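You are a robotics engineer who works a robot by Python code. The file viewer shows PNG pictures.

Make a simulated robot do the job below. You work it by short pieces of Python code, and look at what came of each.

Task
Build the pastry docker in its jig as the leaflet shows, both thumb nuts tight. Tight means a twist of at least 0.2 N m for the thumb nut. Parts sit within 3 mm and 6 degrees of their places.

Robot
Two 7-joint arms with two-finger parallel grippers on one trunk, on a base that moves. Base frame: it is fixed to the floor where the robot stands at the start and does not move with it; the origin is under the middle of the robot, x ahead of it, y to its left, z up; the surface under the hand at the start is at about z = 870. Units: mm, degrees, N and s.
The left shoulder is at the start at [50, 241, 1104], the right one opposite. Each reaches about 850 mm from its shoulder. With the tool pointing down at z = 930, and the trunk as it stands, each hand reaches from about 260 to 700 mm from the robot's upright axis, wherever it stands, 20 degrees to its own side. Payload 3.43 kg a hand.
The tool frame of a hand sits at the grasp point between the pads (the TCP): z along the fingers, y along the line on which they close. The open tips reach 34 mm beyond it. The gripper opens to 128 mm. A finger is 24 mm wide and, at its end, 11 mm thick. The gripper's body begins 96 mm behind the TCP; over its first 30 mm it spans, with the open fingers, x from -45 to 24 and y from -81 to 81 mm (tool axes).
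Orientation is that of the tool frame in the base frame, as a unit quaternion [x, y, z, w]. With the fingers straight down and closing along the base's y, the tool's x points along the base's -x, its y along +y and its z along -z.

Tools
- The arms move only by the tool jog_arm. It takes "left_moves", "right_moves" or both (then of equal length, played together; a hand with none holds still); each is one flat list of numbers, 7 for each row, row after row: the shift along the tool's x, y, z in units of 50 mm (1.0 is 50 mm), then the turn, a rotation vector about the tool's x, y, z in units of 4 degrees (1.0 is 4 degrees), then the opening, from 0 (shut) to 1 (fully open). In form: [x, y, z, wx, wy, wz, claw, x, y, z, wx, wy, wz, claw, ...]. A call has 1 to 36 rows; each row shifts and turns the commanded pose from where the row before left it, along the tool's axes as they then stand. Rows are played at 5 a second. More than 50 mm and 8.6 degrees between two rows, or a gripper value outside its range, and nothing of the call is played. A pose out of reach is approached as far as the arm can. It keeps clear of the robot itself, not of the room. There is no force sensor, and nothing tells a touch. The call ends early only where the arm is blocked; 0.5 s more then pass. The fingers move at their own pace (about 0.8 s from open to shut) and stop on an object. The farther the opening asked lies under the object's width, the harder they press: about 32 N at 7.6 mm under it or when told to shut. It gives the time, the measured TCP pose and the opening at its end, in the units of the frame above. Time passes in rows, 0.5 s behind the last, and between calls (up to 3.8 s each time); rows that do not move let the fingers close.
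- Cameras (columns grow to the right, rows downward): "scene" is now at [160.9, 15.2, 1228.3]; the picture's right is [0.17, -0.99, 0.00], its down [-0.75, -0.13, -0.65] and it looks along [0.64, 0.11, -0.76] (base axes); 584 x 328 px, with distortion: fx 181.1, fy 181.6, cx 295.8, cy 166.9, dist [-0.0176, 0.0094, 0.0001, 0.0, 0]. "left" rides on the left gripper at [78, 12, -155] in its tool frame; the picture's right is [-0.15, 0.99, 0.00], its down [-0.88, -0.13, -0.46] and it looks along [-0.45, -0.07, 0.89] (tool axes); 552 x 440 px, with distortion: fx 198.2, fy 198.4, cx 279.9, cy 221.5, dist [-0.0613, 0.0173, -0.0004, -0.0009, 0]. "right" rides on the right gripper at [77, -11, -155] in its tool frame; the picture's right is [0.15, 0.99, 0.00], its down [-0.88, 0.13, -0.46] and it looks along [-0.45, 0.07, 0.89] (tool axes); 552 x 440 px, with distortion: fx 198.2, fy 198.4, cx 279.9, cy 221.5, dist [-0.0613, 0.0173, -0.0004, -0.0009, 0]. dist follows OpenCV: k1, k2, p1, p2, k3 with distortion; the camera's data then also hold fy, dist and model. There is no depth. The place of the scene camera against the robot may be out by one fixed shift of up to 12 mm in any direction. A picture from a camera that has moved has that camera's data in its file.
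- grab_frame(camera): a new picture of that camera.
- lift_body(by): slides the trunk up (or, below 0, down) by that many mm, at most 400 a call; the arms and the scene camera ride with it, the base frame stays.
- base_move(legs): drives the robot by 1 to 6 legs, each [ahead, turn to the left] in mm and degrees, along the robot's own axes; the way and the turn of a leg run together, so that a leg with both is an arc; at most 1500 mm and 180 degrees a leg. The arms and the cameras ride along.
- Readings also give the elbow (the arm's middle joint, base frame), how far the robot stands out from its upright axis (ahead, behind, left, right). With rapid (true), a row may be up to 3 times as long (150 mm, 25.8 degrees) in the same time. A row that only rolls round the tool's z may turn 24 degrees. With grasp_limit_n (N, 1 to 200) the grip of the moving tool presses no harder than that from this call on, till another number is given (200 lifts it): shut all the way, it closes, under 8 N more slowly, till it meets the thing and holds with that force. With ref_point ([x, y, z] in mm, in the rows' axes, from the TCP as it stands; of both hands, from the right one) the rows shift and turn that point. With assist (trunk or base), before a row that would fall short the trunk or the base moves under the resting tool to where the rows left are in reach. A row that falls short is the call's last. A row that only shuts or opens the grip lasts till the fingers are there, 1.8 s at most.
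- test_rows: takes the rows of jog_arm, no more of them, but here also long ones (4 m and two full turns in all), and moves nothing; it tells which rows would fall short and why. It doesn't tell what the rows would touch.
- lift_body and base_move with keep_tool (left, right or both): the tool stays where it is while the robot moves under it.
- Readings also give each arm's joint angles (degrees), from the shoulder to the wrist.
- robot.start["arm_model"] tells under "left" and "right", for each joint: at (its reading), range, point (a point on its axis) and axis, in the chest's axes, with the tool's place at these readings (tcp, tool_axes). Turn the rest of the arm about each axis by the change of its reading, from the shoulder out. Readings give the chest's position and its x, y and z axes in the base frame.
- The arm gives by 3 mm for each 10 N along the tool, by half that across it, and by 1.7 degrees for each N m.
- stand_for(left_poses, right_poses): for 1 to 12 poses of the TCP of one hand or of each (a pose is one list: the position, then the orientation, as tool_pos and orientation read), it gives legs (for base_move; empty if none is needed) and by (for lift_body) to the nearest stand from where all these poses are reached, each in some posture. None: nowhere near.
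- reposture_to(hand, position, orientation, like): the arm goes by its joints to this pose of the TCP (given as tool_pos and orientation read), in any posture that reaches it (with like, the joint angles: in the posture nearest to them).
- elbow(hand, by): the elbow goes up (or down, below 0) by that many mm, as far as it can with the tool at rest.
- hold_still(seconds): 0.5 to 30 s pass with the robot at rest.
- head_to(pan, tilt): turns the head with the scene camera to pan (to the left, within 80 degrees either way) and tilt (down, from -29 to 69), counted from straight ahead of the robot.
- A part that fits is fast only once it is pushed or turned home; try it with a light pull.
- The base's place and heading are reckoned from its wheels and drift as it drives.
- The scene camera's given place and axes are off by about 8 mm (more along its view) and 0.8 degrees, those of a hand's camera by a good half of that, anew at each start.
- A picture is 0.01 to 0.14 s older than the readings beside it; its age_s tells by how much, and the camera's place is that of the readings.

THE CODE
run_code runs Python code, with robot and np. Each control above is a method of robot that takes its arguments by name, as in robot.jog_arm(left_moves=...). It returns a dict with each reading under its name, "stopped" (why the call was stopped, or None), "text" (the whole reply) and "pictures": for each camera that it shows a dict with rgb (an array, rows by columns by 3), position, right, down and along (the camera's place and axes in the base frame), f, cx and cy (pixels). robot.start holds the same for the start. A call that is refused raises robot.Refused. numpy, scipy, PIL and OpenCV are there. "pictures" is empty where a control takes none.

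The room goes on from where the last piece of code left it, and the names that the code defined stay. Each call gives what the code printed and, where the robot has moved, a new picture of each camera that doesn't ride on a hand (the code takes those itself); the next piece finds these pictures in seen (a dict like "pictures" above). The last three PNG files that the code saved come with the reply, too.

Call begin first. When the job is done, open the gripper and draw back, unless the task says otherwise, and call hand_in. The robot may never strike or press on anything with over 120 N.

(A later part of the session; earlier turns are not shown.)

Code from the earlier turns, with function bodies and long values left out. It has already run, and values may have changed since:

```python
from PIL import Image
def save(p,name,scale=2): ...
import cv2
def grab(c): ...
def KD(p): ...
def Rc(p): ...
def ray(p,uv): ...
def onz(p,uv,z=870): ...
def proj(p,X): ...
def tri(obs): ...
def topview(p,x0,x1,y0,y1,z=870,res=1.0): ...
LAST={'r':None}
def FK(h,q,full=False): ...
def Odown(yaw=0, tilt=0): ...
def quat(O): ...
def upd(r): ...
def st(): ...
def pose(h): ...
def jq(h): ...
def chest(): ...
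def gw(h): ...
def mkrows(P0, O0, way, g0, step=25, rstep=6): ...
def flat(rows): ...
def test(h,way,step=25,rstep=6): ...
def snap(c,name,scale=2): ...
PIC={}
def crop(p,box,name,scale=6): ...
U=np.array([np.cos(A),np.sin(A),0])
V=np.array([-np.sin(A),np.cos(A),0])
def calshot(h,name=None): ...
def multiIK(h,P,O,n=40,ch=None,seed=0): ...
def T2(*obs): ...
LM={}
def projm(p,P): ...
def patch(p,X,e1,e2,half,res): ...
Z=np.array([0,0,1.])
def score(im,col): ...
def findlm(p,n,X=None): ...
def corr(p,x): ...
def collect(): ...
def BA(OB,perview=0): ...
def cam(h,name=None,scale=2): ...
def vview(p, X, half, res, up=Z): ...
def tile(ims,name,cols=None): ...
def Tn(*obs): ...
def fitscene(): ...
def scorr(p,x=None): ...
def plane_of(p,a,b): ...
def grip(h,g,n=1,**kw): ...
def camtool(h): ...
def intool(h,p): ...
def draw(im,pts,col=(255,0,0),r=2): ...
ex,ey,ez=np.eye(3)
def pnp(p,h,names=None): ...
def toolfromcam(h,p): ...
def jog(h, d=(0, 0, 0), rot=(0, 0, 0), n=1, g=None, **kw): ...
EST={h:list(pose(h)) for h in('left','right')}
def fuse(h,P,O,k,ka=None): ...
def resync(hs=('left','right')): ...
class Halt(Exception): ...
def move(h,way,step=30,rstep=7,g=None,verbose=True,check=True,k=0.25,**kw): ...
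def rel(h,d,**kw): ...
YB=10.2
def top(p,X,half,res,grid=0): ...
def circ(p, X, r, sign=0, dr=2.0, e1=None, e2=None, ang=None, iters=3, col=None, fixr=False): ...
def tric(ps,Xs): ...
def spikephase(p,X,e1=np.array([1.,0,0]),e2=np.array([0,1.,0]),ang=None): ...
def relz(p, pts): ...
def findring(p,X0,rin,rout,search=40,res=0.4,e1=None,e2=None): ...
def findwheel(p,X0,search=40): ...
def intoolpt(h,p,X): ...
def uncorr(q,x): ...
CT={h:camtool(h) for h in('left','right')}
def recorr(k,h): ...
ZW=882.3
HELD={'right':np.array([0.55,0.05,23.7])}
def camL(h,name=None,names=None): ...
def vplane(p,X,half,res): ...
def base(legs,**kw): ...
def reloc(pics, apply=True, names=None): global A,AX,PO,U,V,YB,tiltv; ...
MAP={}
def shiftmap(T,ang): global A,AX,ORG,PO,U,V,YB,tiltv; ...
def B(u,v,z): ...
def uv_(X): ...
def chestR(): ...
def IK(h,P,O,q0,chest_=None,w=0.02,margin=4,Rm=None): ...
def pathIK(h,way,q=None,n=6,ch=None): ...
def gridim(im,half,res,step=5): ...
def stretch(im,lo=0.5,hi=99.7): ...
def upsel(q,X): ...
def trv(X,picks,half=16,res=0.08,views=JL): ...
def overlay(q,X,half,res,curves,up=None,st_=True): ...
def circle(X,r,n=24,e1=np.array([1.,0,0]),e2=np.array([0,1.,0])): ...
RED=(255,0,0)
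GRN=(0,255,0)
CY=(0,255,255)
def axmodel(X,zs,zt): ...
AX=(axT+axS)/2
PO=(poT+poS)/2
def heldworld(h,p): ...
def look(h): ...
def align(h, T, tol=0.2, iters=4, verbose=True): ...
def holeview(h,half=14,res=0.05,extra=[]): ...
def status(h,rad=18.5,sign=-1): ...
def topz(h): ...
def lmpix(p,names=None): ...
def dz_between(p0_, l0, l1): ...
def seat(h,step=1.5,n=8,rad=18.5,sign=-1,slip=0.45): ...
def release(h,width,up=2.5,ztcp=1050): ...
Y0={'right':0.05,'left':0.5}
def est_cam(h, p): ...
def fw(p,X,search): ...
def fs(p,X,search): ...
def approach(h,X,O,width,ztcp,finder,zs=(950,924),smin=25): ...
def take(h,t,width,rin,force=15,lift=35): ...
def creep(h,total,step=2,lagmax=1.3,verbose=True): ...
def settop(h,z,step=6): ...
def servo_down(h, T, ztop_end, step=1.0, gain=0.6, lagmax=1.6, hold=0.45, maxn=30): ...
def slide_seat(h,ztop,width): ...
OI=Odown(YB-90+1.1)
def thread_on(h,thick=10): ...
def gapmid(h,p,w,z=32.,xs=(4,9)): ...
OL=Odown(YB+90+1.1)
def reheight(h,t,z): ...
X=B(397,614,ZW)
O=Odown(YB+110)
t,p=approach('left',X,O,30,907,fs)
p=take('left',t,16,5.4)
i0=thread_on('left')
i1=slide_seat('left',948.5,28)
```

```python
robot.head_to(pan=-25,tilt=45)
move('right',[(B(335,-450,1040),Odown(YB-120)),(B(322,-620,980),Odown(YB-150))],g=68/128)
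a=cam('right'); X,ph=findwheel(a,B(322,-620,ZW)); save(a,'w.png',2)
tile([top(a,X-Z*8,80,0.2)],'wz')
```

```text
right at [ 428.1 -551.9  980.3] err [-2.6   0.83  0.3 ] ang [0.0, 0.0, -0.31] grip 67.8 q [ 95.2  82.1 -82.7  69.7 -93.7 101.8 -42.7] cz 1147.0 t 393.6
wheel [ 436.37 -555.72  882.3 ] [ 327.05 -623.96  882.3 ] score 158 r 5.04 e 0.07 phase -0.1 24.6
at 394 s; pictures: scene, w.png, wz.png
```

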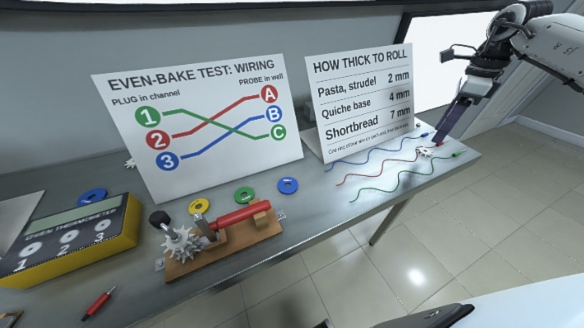

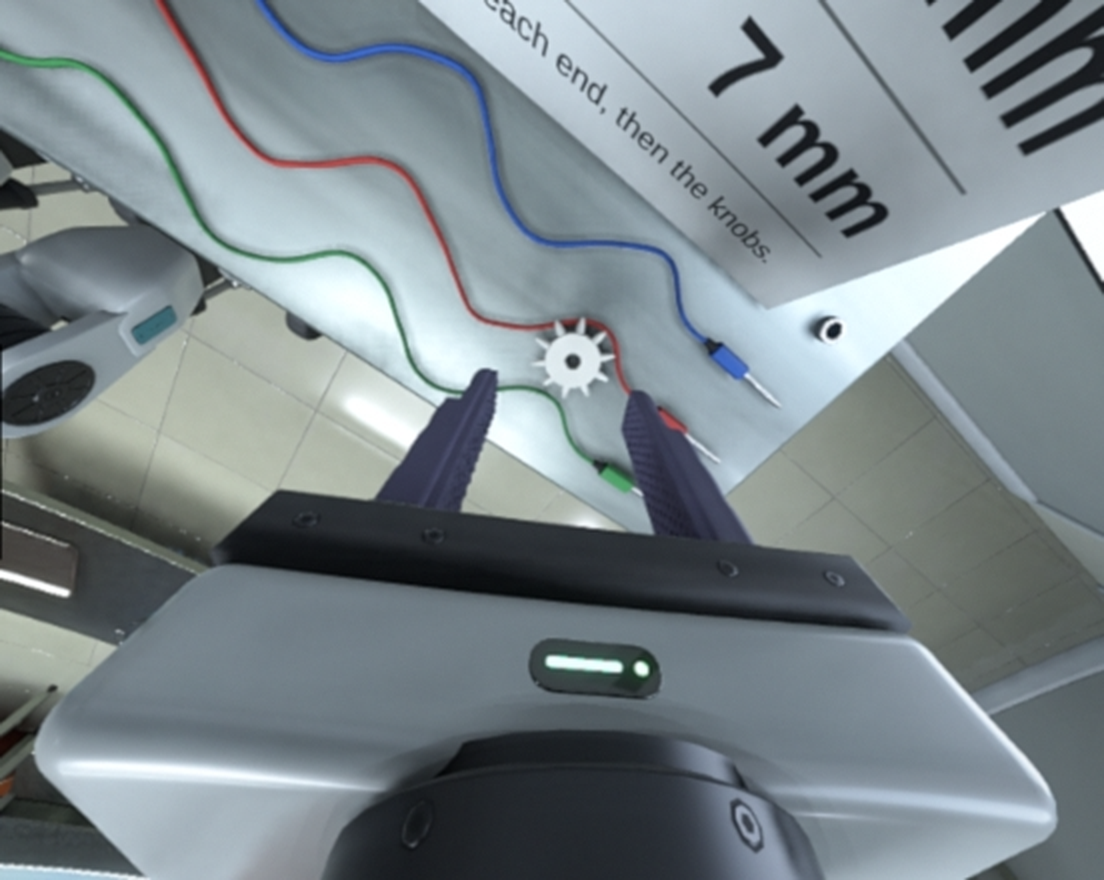

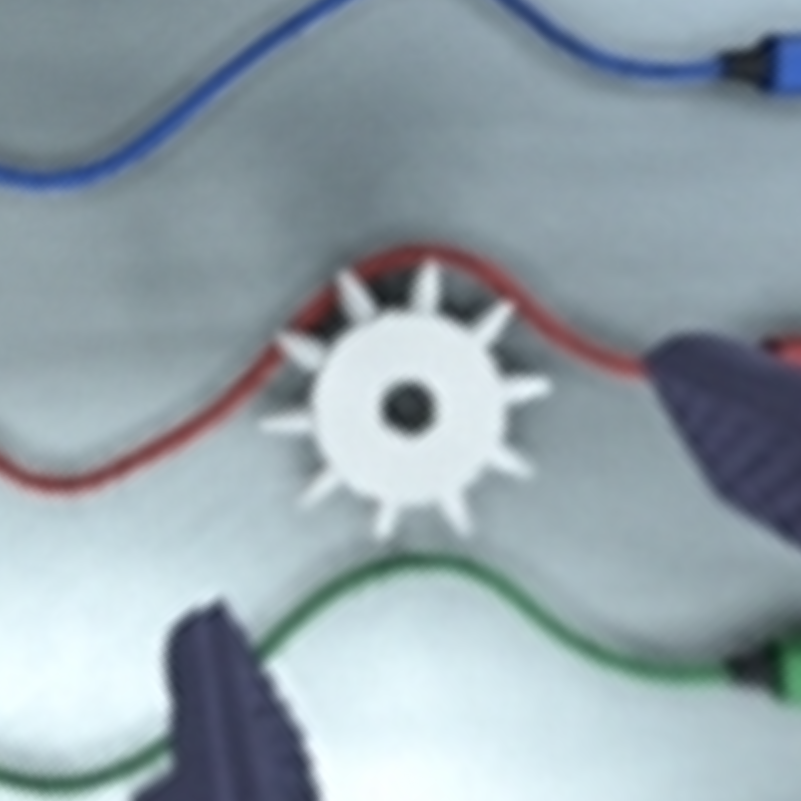

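```python
O=Odown(ph-180)
t,p=approach('right',X,O,66,906.3,fw); print(spikephase(est_cam('right',p),EST['right'][0]+EST['right'][1]@t-Z*4))
p=take('right',t,55,5.3); print(circ(p,HELD['right'],18.5,-1)); save(p,'w.png',2)
```

```text
z 950 part [ 328.19 -624.48  882.3 ] moved [ 1.22 -0.31] score 145 r 5.15 e 0.07 cam z 951.5 read z 950.8
 z 924 part [ 327.52 -623.91  882.3 ] moved [-0.76  0.45] score 152 r 5.27 e 0.07 cam z 924.5 read z 924.3
 z 906.3 part [ 327.83 -623.86  882.3 ] moved [0.29 0.1 ] score 139 r 5.27 e 0.08 cam z 906.6 read z 907.8
 in tool [ 0.29 -0.05 24.  ]
(np.float64(-1.9787687742724143), np.float64(3.2522632115911727))
 grip 55.1
 held (array([ 0.94, -0.12, 24.  ]), np.float64(5.943985328395646), 0.0573912486985547) grip 55.1
(array([ 0.24,  0.14, 24.  ]), np.float64(18.32470477523791), 0.1981494958530412)
at 401 s; pictures: scene, w.png
```

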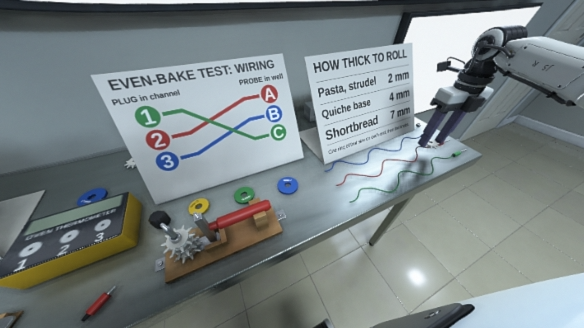

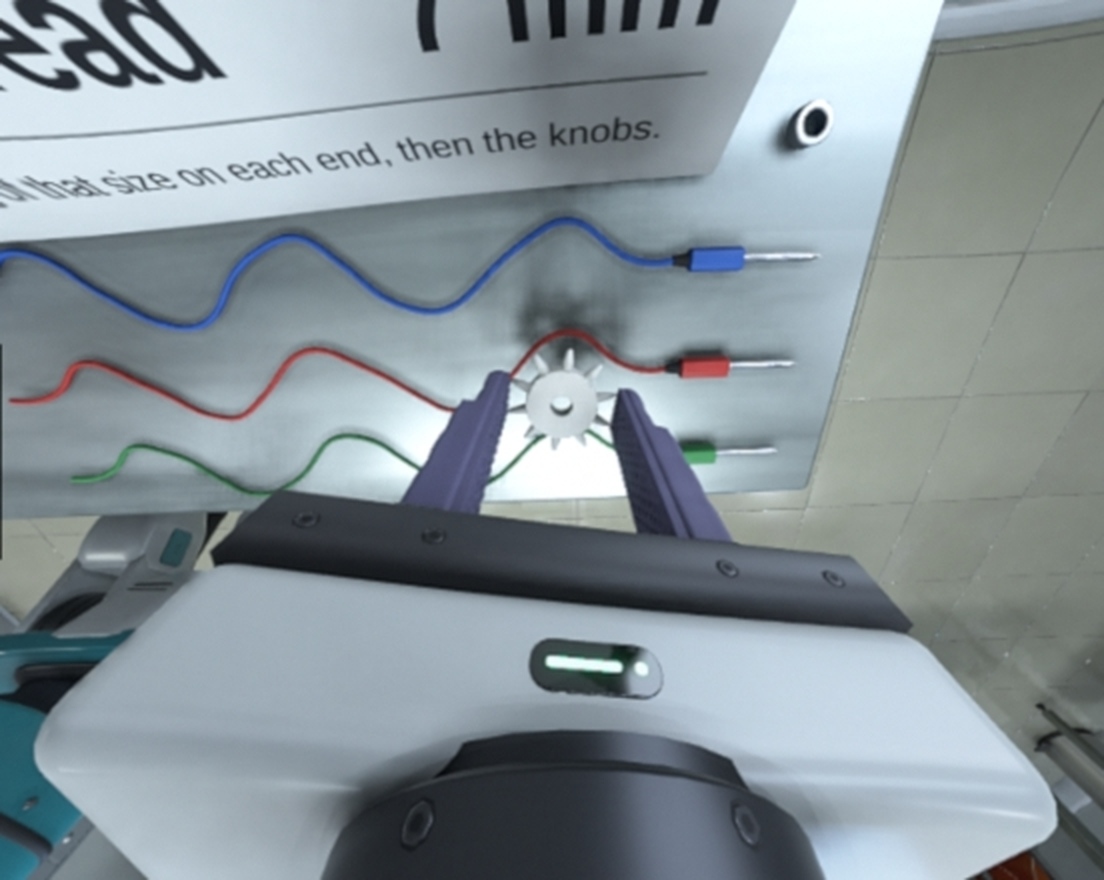

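```python
pe=cam('right'); Xs=fs(pe,onz(pe,(407,61),ZW),10); print('sp4',uv_(Xs[0]),Xs[1:]); MAP['sp4']=Xs[0]
robot.head_to(pan=5,tilt=48)
move('right',[(B(327,-600,1000),Odown(-170)),(B(335,-400,1050),Odown(-120)),(B(330,-150,1070),OI),(AX+[0,0,65],OI)])
p=intool('right',cam('right')); f=circ(p,[0.3,0,24],5.4,1); g=circ(p,[0.3,0,24],18.5,-1); print(f,g)
HELD['right']=reheight('right',(f[0]+g[0])/2,24.4)
i0=thread_on('right'); i1=slide_seat('right',958.5,68); tile([i0,i1],'wz')
```

```text
sp4 [ 454.12 -747.87  882.3 ] (200.33033752441406, np.float64(5.507086749504968), 0.08066213907489207)
right at [ 290.8  159.7 1055.4] err [ 1.14  1.26 -1.1 ] ang [0.07, 0.09, -0.12] grip 55.1 q [109.3  -4.1 -84.9  79.3 -71.5  97.   -5.9] cz 1144.7 t 408.2
(array([ 0.03, -0.08, 24.  ]), np.float64(5.4215947301340055), 0.06948525608606038) (array([ 0.09,  0.02, 24.  ]), np.float64(18.529973898865943), 0.1205911501230838)
 align n 4 err [-3.02  0.76] raw [-2.08  0.46] z 1003.37 lean [0.   0.09]
 align n 5 err [ 0.1  -0.95] raw [ 1.95 -1.66] z 1003.49 lean [0.   0.02]
  top 991.4 cmd 993.0 lag 0.0 err [ 0.64 -0.32] n 4
  top 991.4 cmd 992.7 lag 0.4 err [-0.59 -0.54] n 4
  top 990.9 cmd 992.4 lag 0.1 err [0.4  0.68] n 4
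  top 990.0 cmd 991.4 lag 0.2 err [ 0.47 -0.4 ] n 4
  top 990.1 cmd 991.1 lag 0.6 err [-0.82 -0.59] n 4
  top 990.3 cmd 990.8 lag 1.1 err [-0.43  0.09] n 4
  top 990.2 cmd 989.8 lag 2.0 err [-0.41  0.09] n 4
  top 992.5 cmd 994.8 lag 0.0 err [0.66 0.46] n 4
  top 992.9 cmd 994.5 lag 0.7 err [0.63 0.39] n 4
  top 993.0 cmd 994.2 lag 1.2 err [-0.3  -0.78] n 4
  top 991.4 cmd 993.2 lag 0.5 err [-0.38  0.1 ] n 4
  top 990.3 cmd 992.2 lag 0.4 err [-0.07 -0.49] n 4
  top 990.1 cmd 991.9 lag 0.5 err [0.87 0.01] n 4
  top 990.3 cmd 991.6 lag 1.0 err [-0.27  0.5 ] n 4
  top 990.1 cmd 990.6 lag 1.8 err [-0.27 -0.16] n 4
  top 993.8 cmd 995.5 lag 0.0 err [-0.17 -0.21] n 4
  top 993.2 cmd 994.5 lag 0.5 err [-0.4  -0.29] n 4
  top 993.1 cmd 994.2 lag 0.6 err [0.65 0.08] n 4
  top 993.2 cmd 993.9 lag 1.0 err [0.55 0.09] n 4
  top 990.9 cmd 992.9 lag -0.3 err [ 0.54 -0.14] n 4
  top 990.7 cmd 992.6 lag -0.2 err [-0.57 -0.26] n 4
  top 990.5 cmd 992.3 lag -0.0 err [-0.44 -0.25] n 4
  top 989.5 cmd 991.3 lag -0.1 err [ 0.77 -0.11] n 4
  top 989.6 cmd 991.0 lag 0.4 err [ 0.09 -0.13] n 4
  top 989.5 cmd 990.0 lag 1.2 err [ 0.03 -0.18] n 4
  top 989.3 cmd 989.0 lag 2.1 err [ 0.02 -0.09] n 4
Traceback (most recent call last):
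  File "code68", line 7, in <module>
    i0=thread_on('right'); i1=slide_seat('right',958.5,68); tile([i0,i1],'wz')
  File "code57", line 10, in thread_on
    if lag: tile([im],'wz'); raise Halt('stall at the shoulder')
                             ^^^^^^^^^^^^^^^^^^^^^^^^^^^^^^^^^^^
Halt: stall at the shoulder
at 423 s; pictures: scene, wz.png
```

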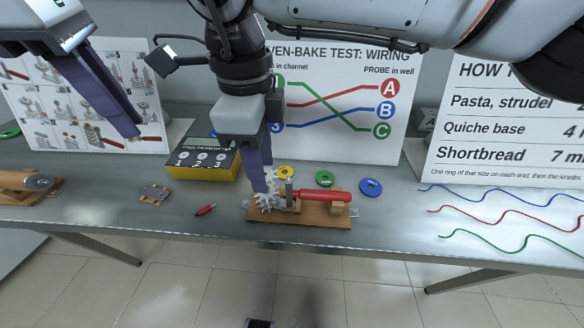

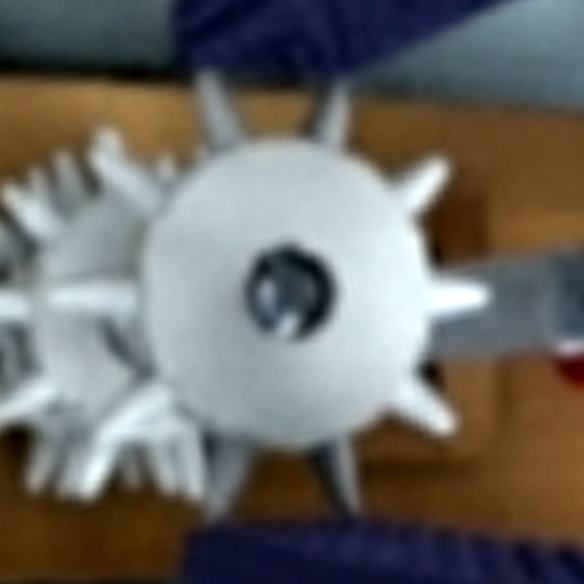

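```python
rel('right',(0,0,4),verbose=False); rel('right',(0,0,30),step=8,verbose=False)
move('right',[(EST['right'][0]-V*45+Z*5,OI)])
q=look('right'); print(q['n'])
def sq(X,a,n=6):
    c=[X+U*s1*a+V*s2*a for s1,s2 in((1,1),(1,-1),(-1,-1),(-1,1),(1,1))]; return np.concatenate([np.linspace(c[i],c[i+1],n) for i in range(4)])
def studmodel(): return [(circle(AX,2.4),RED),(circle(AX-Z*13.5,5),GRN),(circle(PO,2.4),RED),(sq(PO-Z*13.5,6.5),GRN)]
i0=overlay(q,AX-Z*8,14,0.06,studmodel())
move('right',[(B(330,-150,1070),OI)])
move('left',[(B(312,160,1050),OL)]); q2=look('left'); 
move('left',[(B(315,160,1030),Odown(YB+90,-40))]); q3=look('left')
tile([i0]+[overlay(x,X-Z*8,14,0.06,studmodel()) for x in (q2,q3) for X in (AX,PO)],'wz',3)
```

```text
right at [ 295.4  114.  1057.2] err [-0.69  0.14 -0.21] ang [-0.02, 0.16, -0.04] grip 55.1 q [108.8   4.5 -84.   89.2 -71.1  97.4  -4.5] cz 1144.7 t 425.4
4
right at [ 354.7  -87.6 1068.9] err [ 0.17  1.27 -1.1 ] ang [-0.16, -0.02, 0.05] grip 55.1 q [107.5  39.9 -81.7 107.  -70.9 104.5 -20.9] cz 1145.9 t 427.5
left at [ 282.3  212.6 1048.5] err [ 0.91 -0.32 -1.5 ] ang [0.18, -0.15, -0.04] grip 28.2 q [115.5  40.7 -93.5 112.9 -67.3  94.7 -16.1] cz 1145.8 t 429.2
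left at [ 284.2  212.1 1028.3] err [-0.14 -1.35 -1.7 ] ang [-0.08, -0.39, 0.28] grip 28.2 q [ 97.7  68.1 -86.7 119.3 -57.1  66.1 -41.5] cz 1146.1 t 430.9
at 431 s; pictures: scene, wz.png
```

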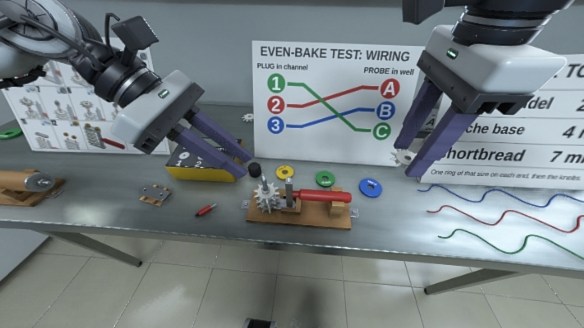

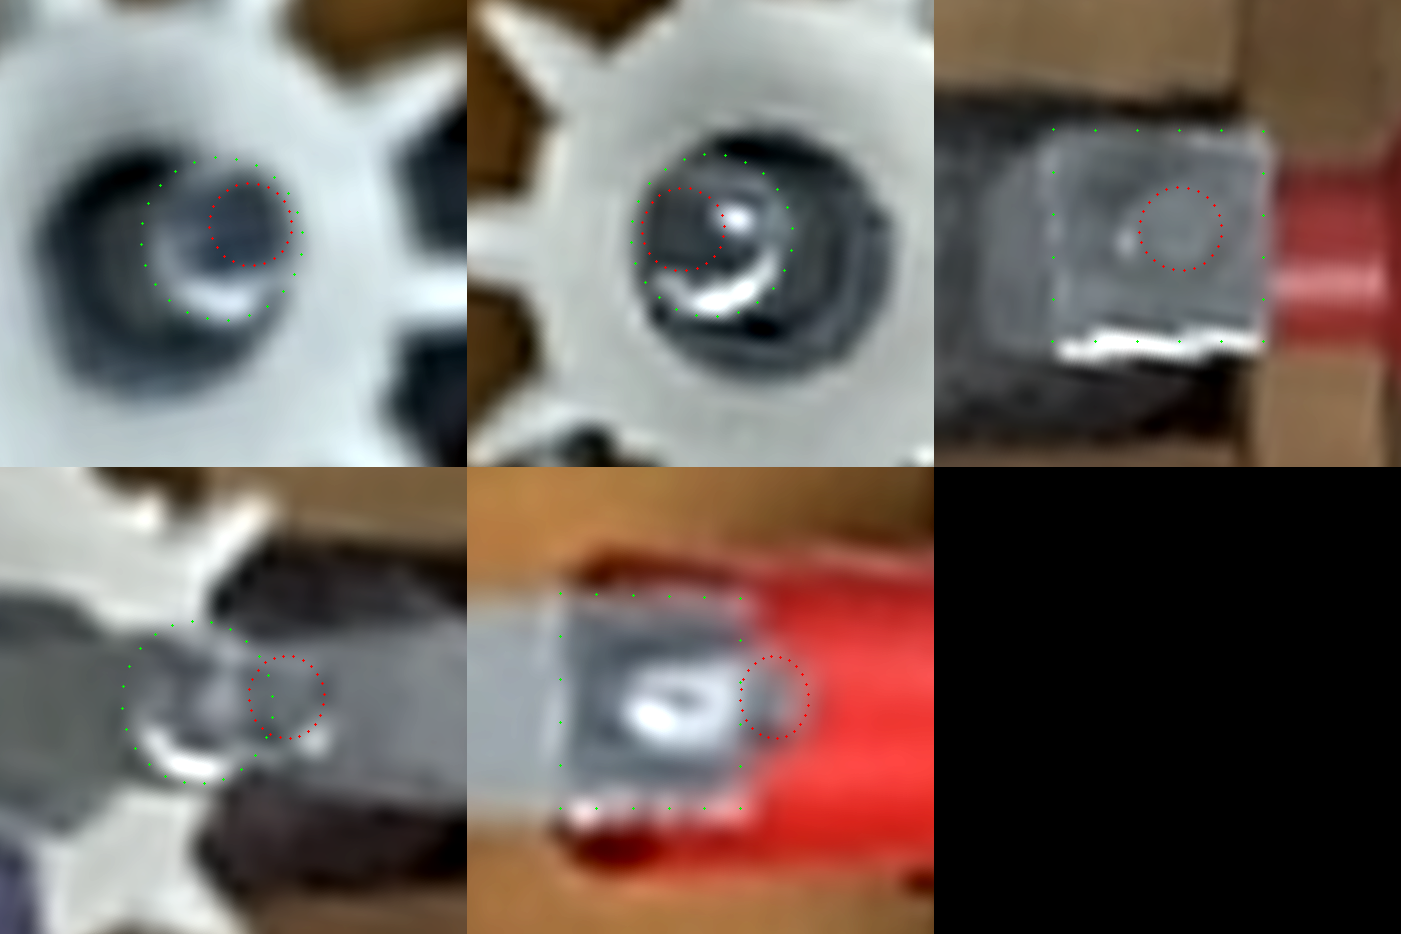

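```python
move('left',[(B(315,175,1020),Odown(YB+90,-45))])
move('right',[(B(325,0,1050),OI)])
res_=[]
for d in [(0,0,0),(8,0,-5),(-8,-6,4)]:
    if any(d): rel('right',d,verbose=False)
    qr=look('right'); ql=look('left'); Xh,O=heldworld('right',qr)
    out=[]
    for rad,sg in((5.4,1),(18.5,-1)):
        fr=circ(qr,Xh,rad,sg); fl=circ(ql,Xh,rad,sg,ang=None if rad<10 else np.r_[-170:-10:5]+YB); X,e=tric((qr,ql),(fr[0],fl[0])); out.append(intoolpt('right',qr,X)); print(qr['n'],ql['n'],rad,out[-1],e,round(fl[1],2),round(fl[2],2))
    res_.append(out)
tile([overlay(ql,Xh,40,0.1,[(circle(Xh,5.4),RED),(circle(Xh,18.5,48),GRN),(circle(Xh-Z*10,18.5,48),CY)],up=Z)],'wz')
```

```text
left at [ 282.3  227.8 1019.1] err [ 0.64 -0.41 -0.9 ] ang [-0.08, -0.39, 0.23] grip 28.2 q [ 93.4  72.8 -86.5 118.6 -53.   63.5 -50. ] cz 1146.1 t 431.6
right at [ 323.5   59.3 1050. ] err [0.71 1.48 0.  ] ang [-0.32, -0.03, -0.12] grip 55.1 q [107.1  14.7 -84.5  95.7 -72.4  98.2  -8.3] cz 1146.2 t 433.2
3 5 5.4 [-0.79 -0.19 26.34] [0.3, 0.3] 5.37 0.09
3 5 18.5 [-0.3  -0.52 24.83] [0.38, 0.38] 17.45 0.15
3 5 5.4 [-0.64 -0.32 26.15] [0.33, 0.33] 5.37 0.09
3 5 18.5 [-0.45 -0.44 25.17] [0.34, 0.34] 17.74 0.12
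3 5 5.4 [-0.47 -0.38 26.21] [0.42, 0.42] 5.49 0.08
3 5 18.5 [-0.37 -0.64 24.86] [0.5, 0.5] 17.27 0.19
at 434 s; pictures: scene, wz.png
```

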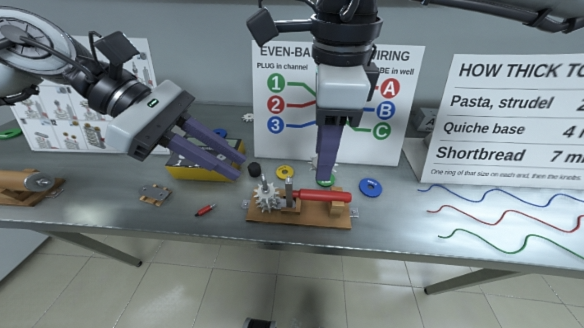

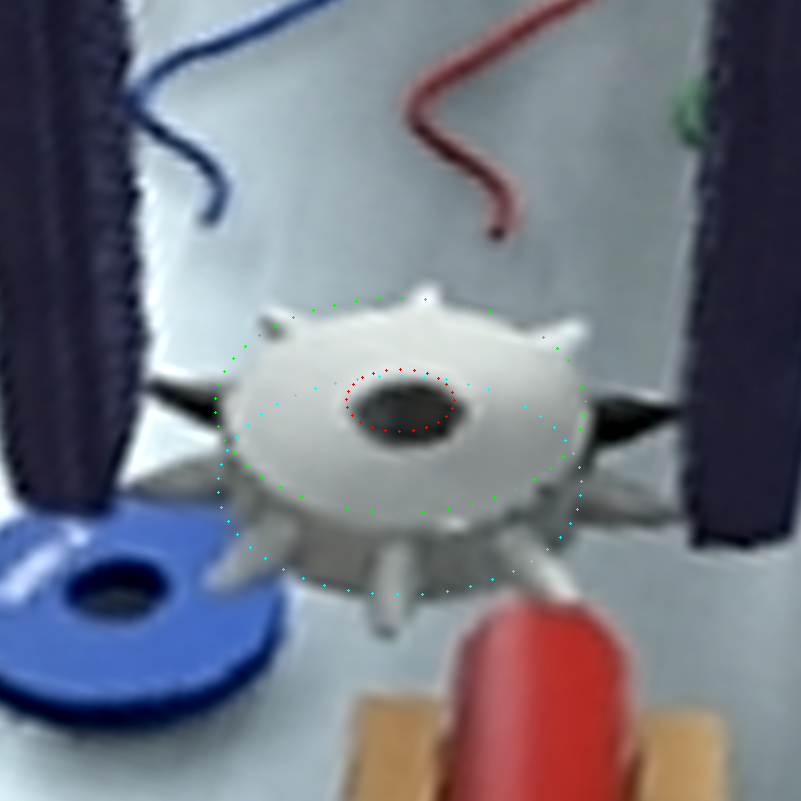

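```python
HELD['right']=np.array([-0.65,-0.2,26.0])
move('left',[(B(330,330,1100),Odown(YB+120))])
move('right',[(AX+[0,0,65],OI)])
i0=thread_on('right'); i1=slide_seat('right',958,68); tile([i0,i1],'wz')
```

```text
left at [ 270.   383.4 1099.9] err [ 1.3   0.01 -0.1 ] ang [-0.05, -0.1, 0.16] grip 28.2 q [117.6  62.2 -88.6 104.2 -70.2 111.4 -13.4] cz 1145.7 t 436.3
right at [ 290.6  159.3 1055.3] err [ 0.94  0.86 -1.2 ] ang [-0.23, -0.1, -0.12] grip 55.1 q [108.9  -4.3 -84.   79.2 -72.2  98.   -5.6] cz 1145.7 t 437.6
 align n 5 err [-2.32  1.65] raw [-0.74  2.27] z 1004.93 lean [ 0.18 -0.15]
 align n 5 err [0.08 0.25] raw [ 1.42 -1.3 ] z 1004.66 lean [ 0.13 -0.18]
  top 992.4 cmd 993.0 lag 0.0 err [-0.19 -0.17] n 4
  top 991.2 cmd 992.0 lag -0.2 err [1.02 0.13] n 4
  top 991.3 cmd 991.7 lag 0.2 err [-0.29  0.04] n 4
  top 989.8 cmd 990.7 lag -0.2 err [-0.04 -0.15] n 4
  top 989.8 cmd 989.7 lag 0.7 err [-0.   -0.15] n 4
  top 988.1 cmd 988.7 lag 0.0 err [ 1.05 -0.03] n 4
  top 987.4 cmd 988.4 lag -0.4 err [-0.72 -0.27] n 4
  top 987.5 cmd 988.1 lag 0.0 err [-0.55 -0.19] n 4
  top 986.7 cmd 987.1 lag 0.2 err [0.38 0.19] n 4
  top 985.6 cmd 986.1 lag 0.1 err [-0.67 -0.17] n 4
  top 985.9 cmd 985.8 lag 0.7 err [-0.33 -0.11] n 4
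  top 985.2 cmd 984.8 lag 1.1 err [0.49 0.37] n 4
  top 984.0 cmd 984.5 lag 0.1 err [0.37 0.3 ] n 4
  top 984.0 cmd 984.2 lag 0.4 err [0.44 0.28] n 4
  top 981.9 cmd 983.2 lag -0.7 err [-0.41 -0.64] n 4
  top 962 lag -1.3 -0.6 grip 55.1
  cmd top 960.5 cmd dz -1.5 true [-0.11  0.01 -0.07] grip 55.1
 seated top ~ 961.9 lag 1.43
at 452 s; pictures: scene, wz.png
```

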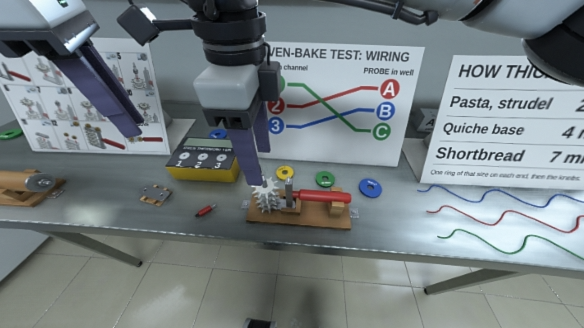

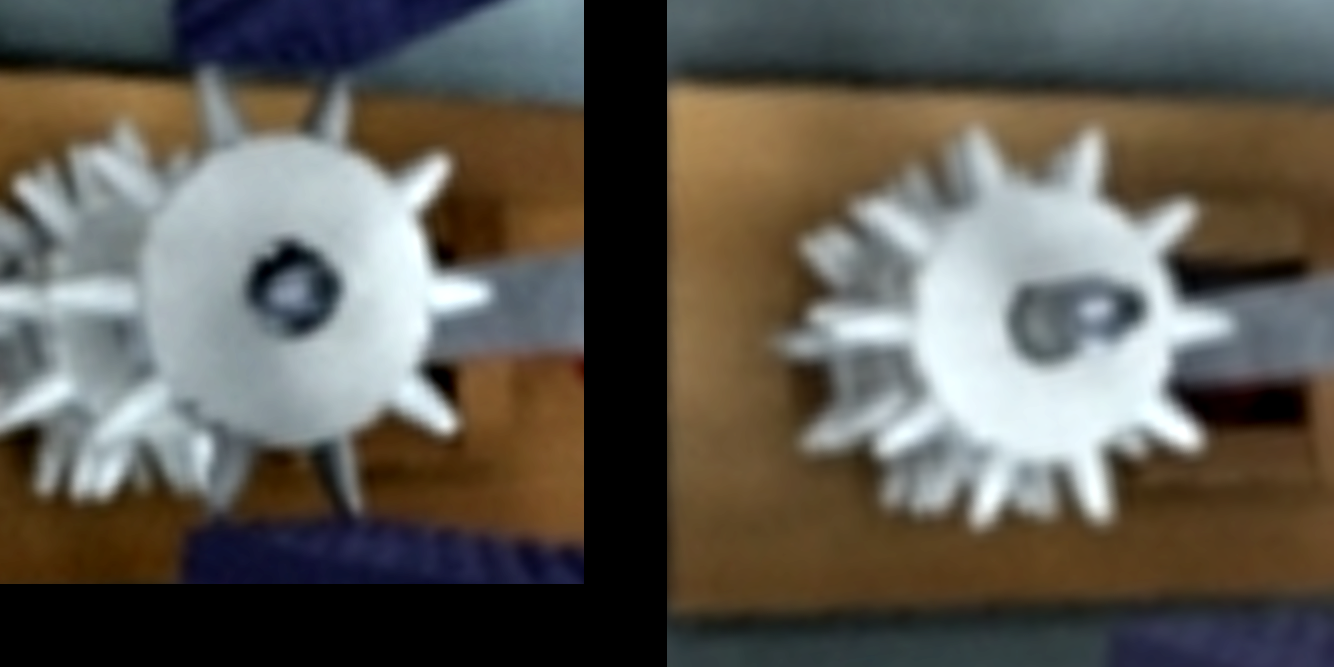

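```python
q=PIC['w1b']
for uv in [(68,397),(88,437)]: print('cart foot',uv_(onz(q,np.array(uv)/2,0)))
move('right',[(B(330,-200,1100),Odown(YB-120,-10))])
move('left',[(B(330,230,1100),Odown(YB+120,-10))])
r=upd(robot.lift_body(by=78)); resync(); print(r['trunk travel left (down, up)'],chest(),uv_(EST['left'][0]),uv_(EST['right'][0]))
ways={'right':[(B(300,-260,1200),Odown(YB-120,0))],'left':[(B(300,280,1200),Odown(YB+120,0))]}
for h in ways: move(h,ways[h])
pr=cam('right'); pl=cam('left'); tile([pl['rgb'].repeat(1,0),pr['rgb']],'wz'); im=Image.open('wz.png'); im.resize((int(im.width*1.7),int(im.height*1.7)),Image.LANCZOS).save('wz.png')
robot.head_to(pan=-80,tilt=35); s1=scorr(grab('scene')); robot.head_to(pan=80,tilt=35); s2=scorr(grab('scene')); tile([s2['rgb'],s1['rgb']],'w')
```

```text
cart foot [-1113.4   -821.83     0.  ]
cart foot [-1108.83  -963.11     0.  ]
right at [ 362.8 -139.1 1099.8] err [-0.67 -1.04 -0.2 ] ang [0.35, -0.14, 0.08] grip 68.1 q [109.3  54.9 -78.1 111.4 -68.7 100.6   1.3] cz 1149.0 t 454.5
left at [ 285.4  285.1 1098.6] err [-1.18  0.09 -1.4 ] ang [0.51, 0.16, 0.24] grip 28.2 q [116.3  56.3 -86.5 111.6 -66.4  98.1  -0.1] cz 1148.8 t 455.8
[-396.0, 5.0] [ -68.3   -0.6 1223.8] [ 330.2   230.43 1176.46] [ 329.36 -201.54 1176.96]
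right at [ 345.2 -200.  1198.9] err [ 0.52  2.46 -1.1 ] ang [-0.07, 0.09, 0.0] grip 68.1 q [119.9  57.3 -86.1 109.  -63.9 111.5  -3. ] cz 1224.6 t 458.3
left at [ 247.7  329.2 1201.2] err [-0.42  0.36  1.2 ] ang [-0.36, 0.04, -0.35] grip 28.2 q [123.3  58.2 -89.7 109.9 -62.3 109.9  -3.2] cz 1224.4 t 459.3
at 464 s; pictures: scene, wz.png, w.png
```

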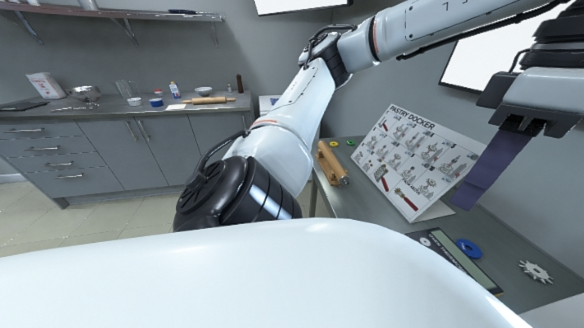

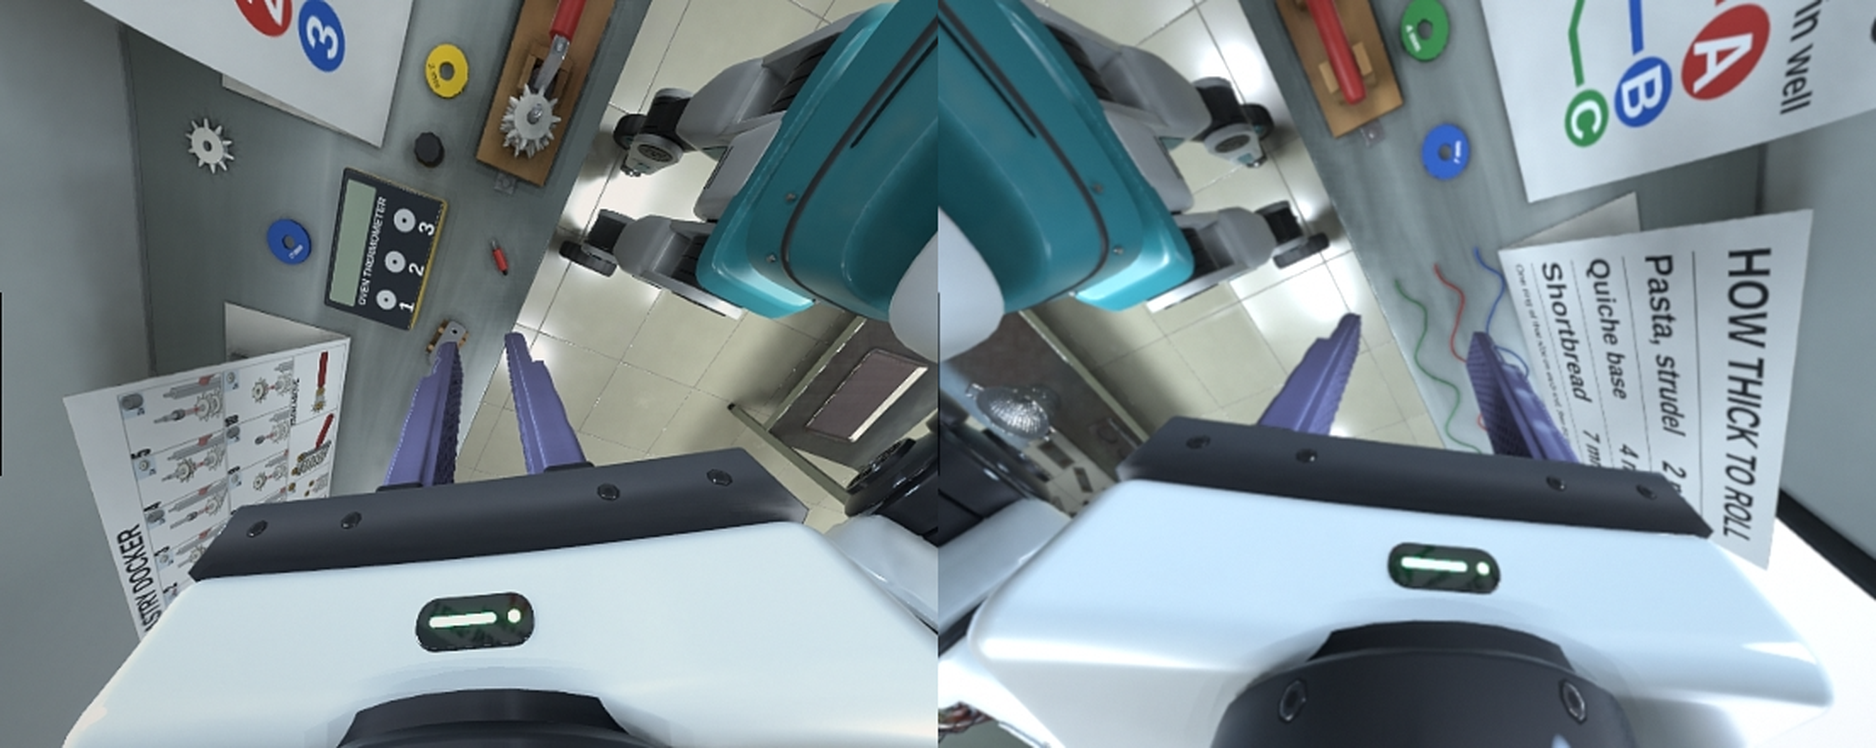

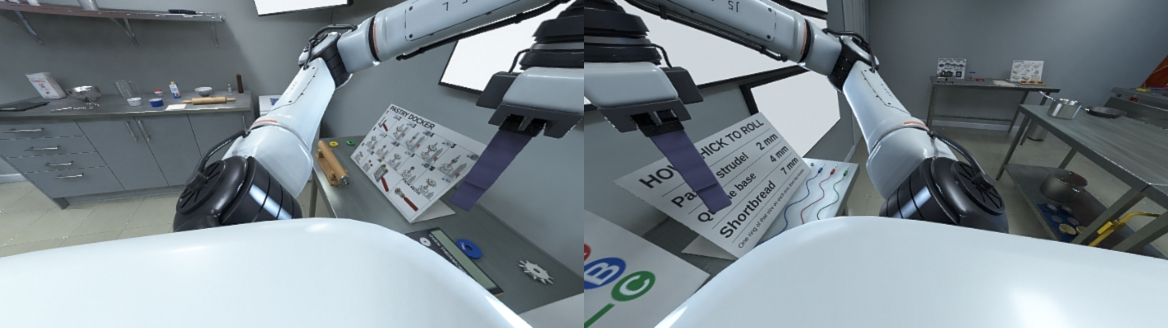

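```python
def pxl(uv): return (np.array(uv)+.5)/1.7-.5
def pxr(uv): return (np.array(uv)+.5)/1.7-.5-[552,0]
c0=uv_(chest()); print('robot',c0)
print('foot behind left',uv_(onz(pl,pxl((730,405)),0)))
for n,uv in dict(wheelLfront=(559,250),wheelLout=(600,277),wheelRfront=(613,128)).items(): print(n,uv_(onz(pl,pxl(uv),60))-c0*[1,1,0])
for n,uv in dict(wheelRfront=(1329,240),wheelRout=(1290,268)).items(): print(n,uv_(onz(pr,pxr(uv),60))-c0*[1,1,0])
# mirror trick: points on the right side mirrored to the left
def mirror(p):
    q=dict(p); M=np.eye(3)-2*np.outer(V,V); c=chest()
    return M,c
def trim(uvl,uvr):
    M=np.eye(3)-2*np.outer(V,V); c=chest(); 
    L=[(pl['position'],ray(pl,pxl(uvl))[0]),(pr['position'],ray(pr,pxr(uvr))[0])]
    Aa=sum(np.eye(3)-np.outer(d,d) for o,d in L); bb=sum((np.eye(3)-np.outer(d,d))@o for o,d in L); X=np.linalg.solve(Aa,bb); return uv_(X)-c0*[1,1,0]
print('slot end L',trim((850,148),(955,20)))
for z in (700,800,870): print(z,'teal corner',uv_(onz(pl,pxl((700,270)),z))-c0*[1,1,0],'side',uv_(onz(pl,pxl((770,318)),z))-c0*[1,1,0],'upper',uv_(onz(pl,pxl((755,265)),z))-c0*[1,1,0])
print('table edge',[uv_(onz(pl,pxl(uv),872)) for uv in [(645,0),(470,425)]],[uv_(onz(pr,pxr(uv),872)) for uv in [(1265,0),(1470,450)]])
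```

```text
robot [ -70.24   12.96 1224.4 ]
foot behind left [-1117.66   549.05     0.  ]
wheelLfront [ 72.93 207.81  60.  ]
wheelLout [-117.08  238.43   60.  ]
wheelRfront [  76.29 -197.42   60.  ]
wheelRfront [  71.1  -199.98   60.  ]
wheelRout [-112.48 -233.39   60.  ]
slot end L [ 129.8    32.54 1034.16]
700 teal corner [-40.21 130.77 700.  ] side [-242.45  155.14  700.  ] upper [-137.64   81.7   700.  ]
800 teal corner [ 26.32 139.91 800.  ] side [-145.36  160.6   800.  ] upper [-56.39  98.26 800.  ]
870 teal corner [ 72.89 146.31 870.  ] side [-77.4  164.42 870.  ] upper [  0.49 109.84 870.  ]
table edge [array([234.05, -55.47, 872.  ]), array([221.7, 526.2, 872. ])] [array([254.2 ,  58.06, 872.  ]), array([ 278.1 , -608.26,  872.  ])]
at 464 s; pictures: none, as the robot has not moved
```

```python
def robot_uv():
    x,y,hd=LAST['r']['robot x, y, heading']; c=uv_([x,y,0]); return c[0],c[1],hd-YB
print(robot_uv())
u,v,hd=robot_uv(); tu,tv=-15,-480
ang=np.degrees(np.arctan2(tv-v,tu-u)); dist=np.hypot(tv-v,tu-u); print(ang,dist)
robot.head_to(pan=0,tilt=40)
base([[0,float(ang-hd)]]); print(robot_uv()); s1=scorr(grab('scene'))
base([[float(dist),0]]); print(robot_uv()); s2=scorr(grab('scene')); tile([s1['rgb'],s2['rgb'],cam('left')['rgb']],'w')
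```

```text
(np.float64(-71.78724640957012), np.float64(15.072406738880604), np.float64(-0.20026118544769034))
-83.45648968218835 498.3186523390519
base [-67.0, -3.6, -72.4] [441.0, 280.0, 556.0, 555.0] t 470.1
(np.float64(-69.48810398523948), np.float64(9.267758247142018), np.float64(-82.7002611854477))
base [75.6, -461.0, -73.0] [440.0, 280.0, 556.0, 555.0] t 473.1
(np.float64(-10.97239847886514), np.float64(-466.2587207307286), np.float64(-83.3002611854477))
at 473 s; pictures: scene, w.png
```

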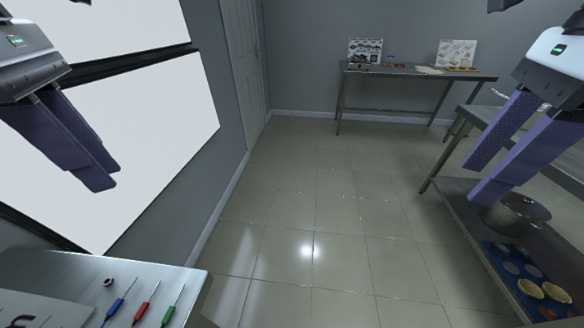

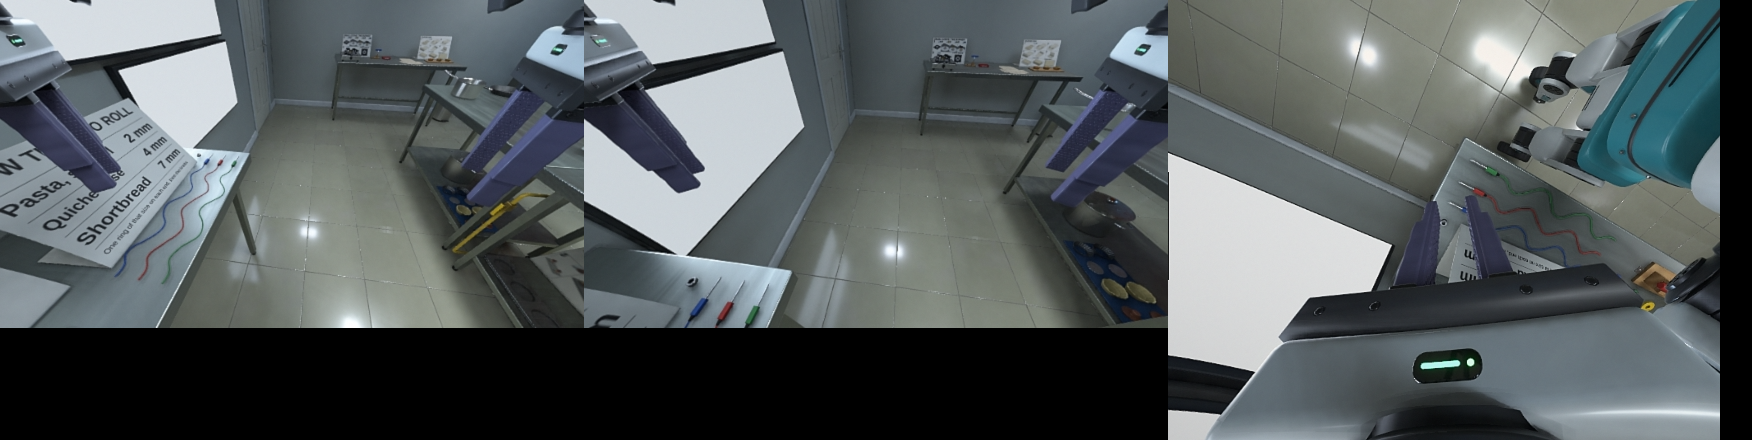

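```python
u,v,hd=robot_uv(); base([[0,float(40-hd)]]); print(robot_uv(),uv_(EST['left'][0]),uv_(EST['right'][0]))
robot.head_to(pan=0,tilt=40); ps=scorr(grab('scene')); pl=cam('left'); pr=cam('right')
def markpic(p,pts,scale=2):
    im=cv2.resize(p['rgb'],None,fx=scale,fy=scale,interpolation=cv2.INTER_CUBIC)
    for X in pts:
        uv=projm(p,np.array(X,float)); 
        if np.all(np.abs(uv)<2000): cv2.circle(im,(int((uv[0]+.5)*scale),int((uv[1]+.5)*scale)),3,(255,0,255),1)
    return im
tile([markpic(ps,LM.values()),markpic(pl,LM.values())],'w',1)
for q in (ps,pl):
    try: reloc([q],False)
    except Exception as e: print(e)
```

```text
base [75.3, -460.8, 47.5] [441.0, 280.0, 556.0, 554.0] t 478.4
(np.float64(-11.231802405678758), np.float64(-466.00830187609967), np.float64(37.19973881455231)) [ 118.81  -27.42 1200.38] [ 449.03 -452.97 1198.87]
reloc 7 [-1.65  9.71 -0.33] rms px 0.11
reloc 5 [-0.44 10.77 -0.41] rms px 0.11
at 479 s; pictures: scene, w.png
```

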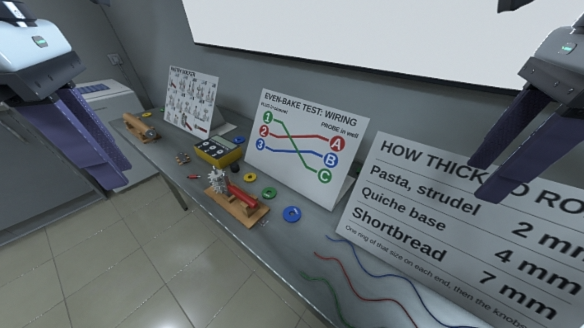

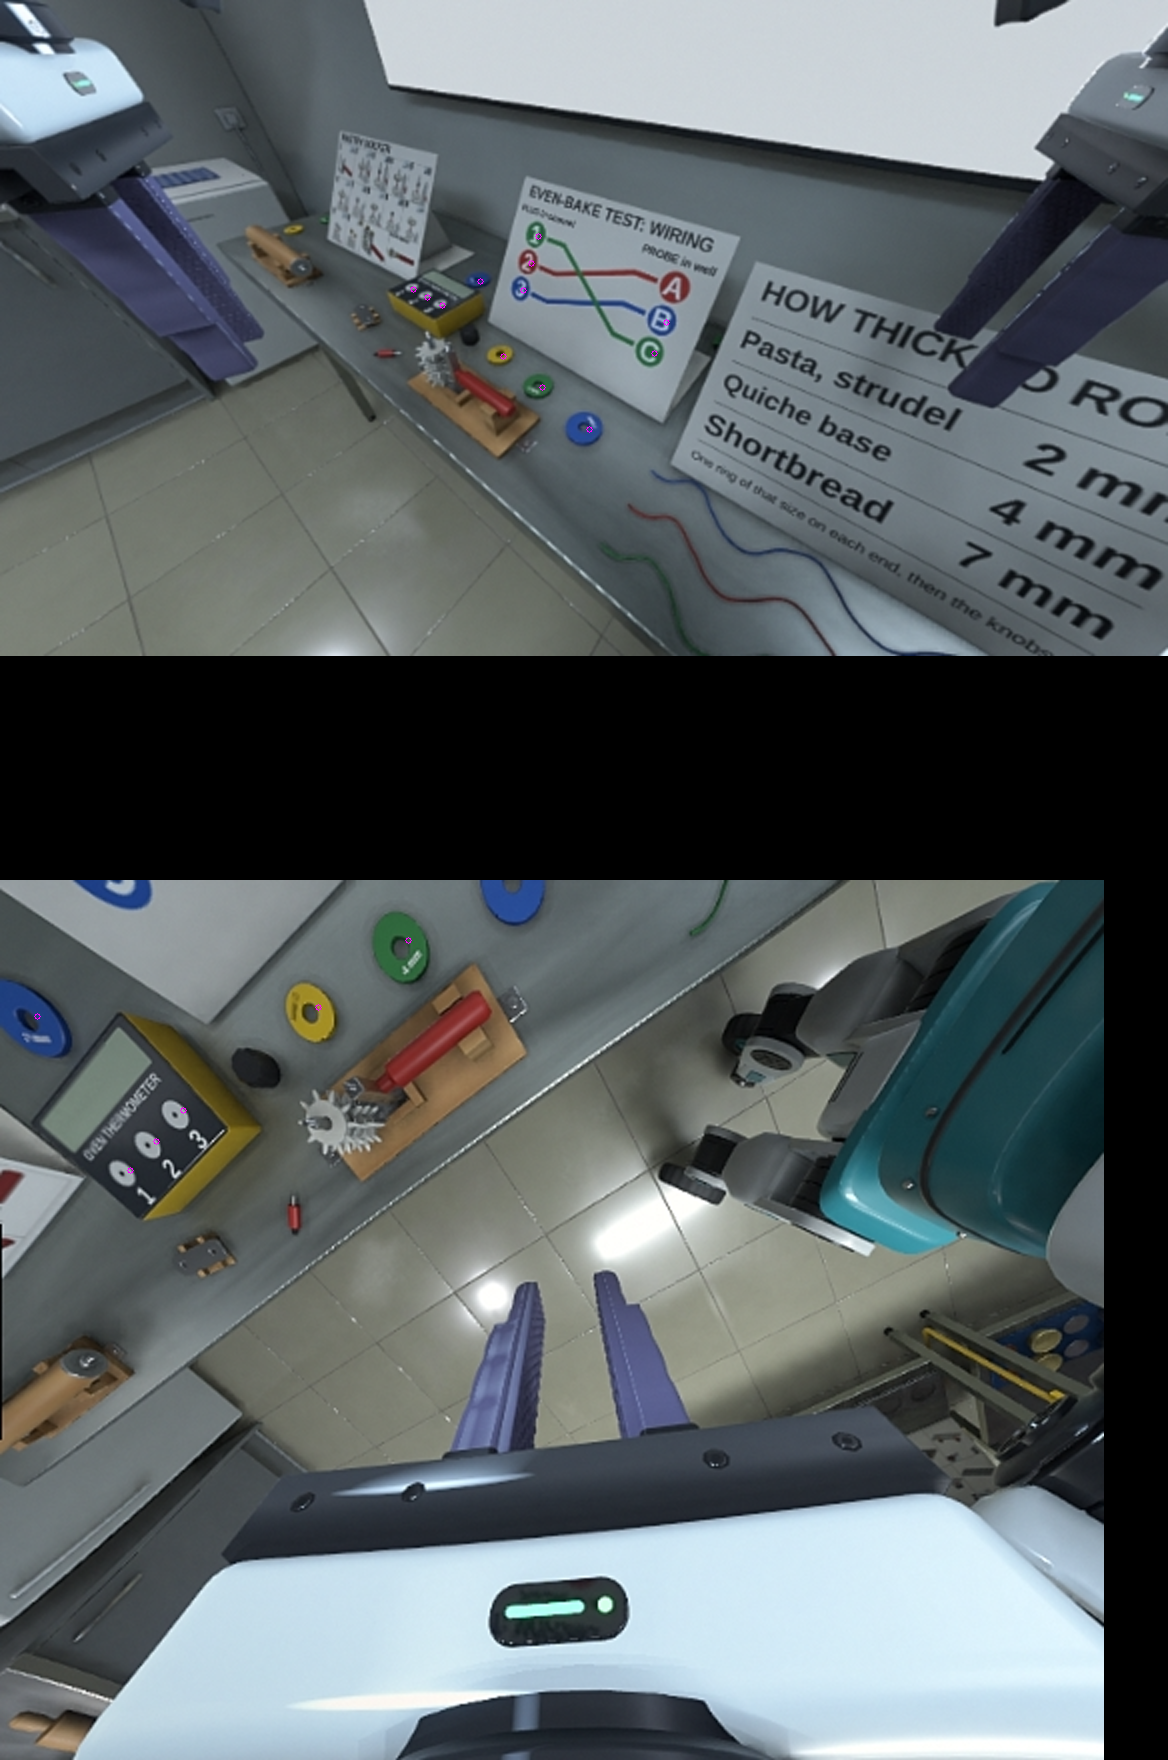

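```python
reloc([ps,pl]); print(robot_uv())
robot.head_to(pan=-50,tilt=30)
ways=[(B(560,-560,1220),Odown(YB-180,-12)),(B(600,-680,1220),Odown(YB-180,-25))]
pathIK('right',ways)
move('right',ways[:1],g=40/128); n1=cam('right'); sA=scorr(grab('scene'))
move('right',ways[1:]); n2=cam('right'); sB=scorr(grab('scene'))
save(n1,'n1.png',2); save(n2,'n2.png',2); save(sA,'n3.png',3)
```

```text
reloc 12 [-0.68 10.58 -0.41] rms px 0.17
(np.float64(-7.853779740926524), np.float64(-479.5808709100448), np.float64(37.60544962999851))
[ 560. -560. 1220.] q [ 140.   70. -108.  104.  -78.  111.   69.] err 0.0 elbow [ 420. -814. 1317.] wrist [ 511. -560. 1451.]
[ 600. -680. 1220.] q [ 166.   88. -127.  108.  -97.  111.   50.] err 18.9 elbow [ 383. -873. 1249.] wrist [ 513. -670. 1429.]
right at [ 651.2 -443.6 1221.5] err [ 2.67 -1.15  1.5 ] ang [0.12, 0.14, -0.19] grip 40.2 q [129.6  70.7 -94.3 103.2 -80.7 114.9  69.9] cz 1225.9 t 484.3
right at [ 707.6 -552.6 1220.1] err [-0.95  1.19  0.1 ] ang [-0.11, -0.07, 0.19] grip 40.2 q [140.2  90.4 -98.5 110.1 -97.9 114.8  49.9] cz 1230.3 t 486.0
at 486 s; pictures: scene, n1.png, n2.png, n3.png
```

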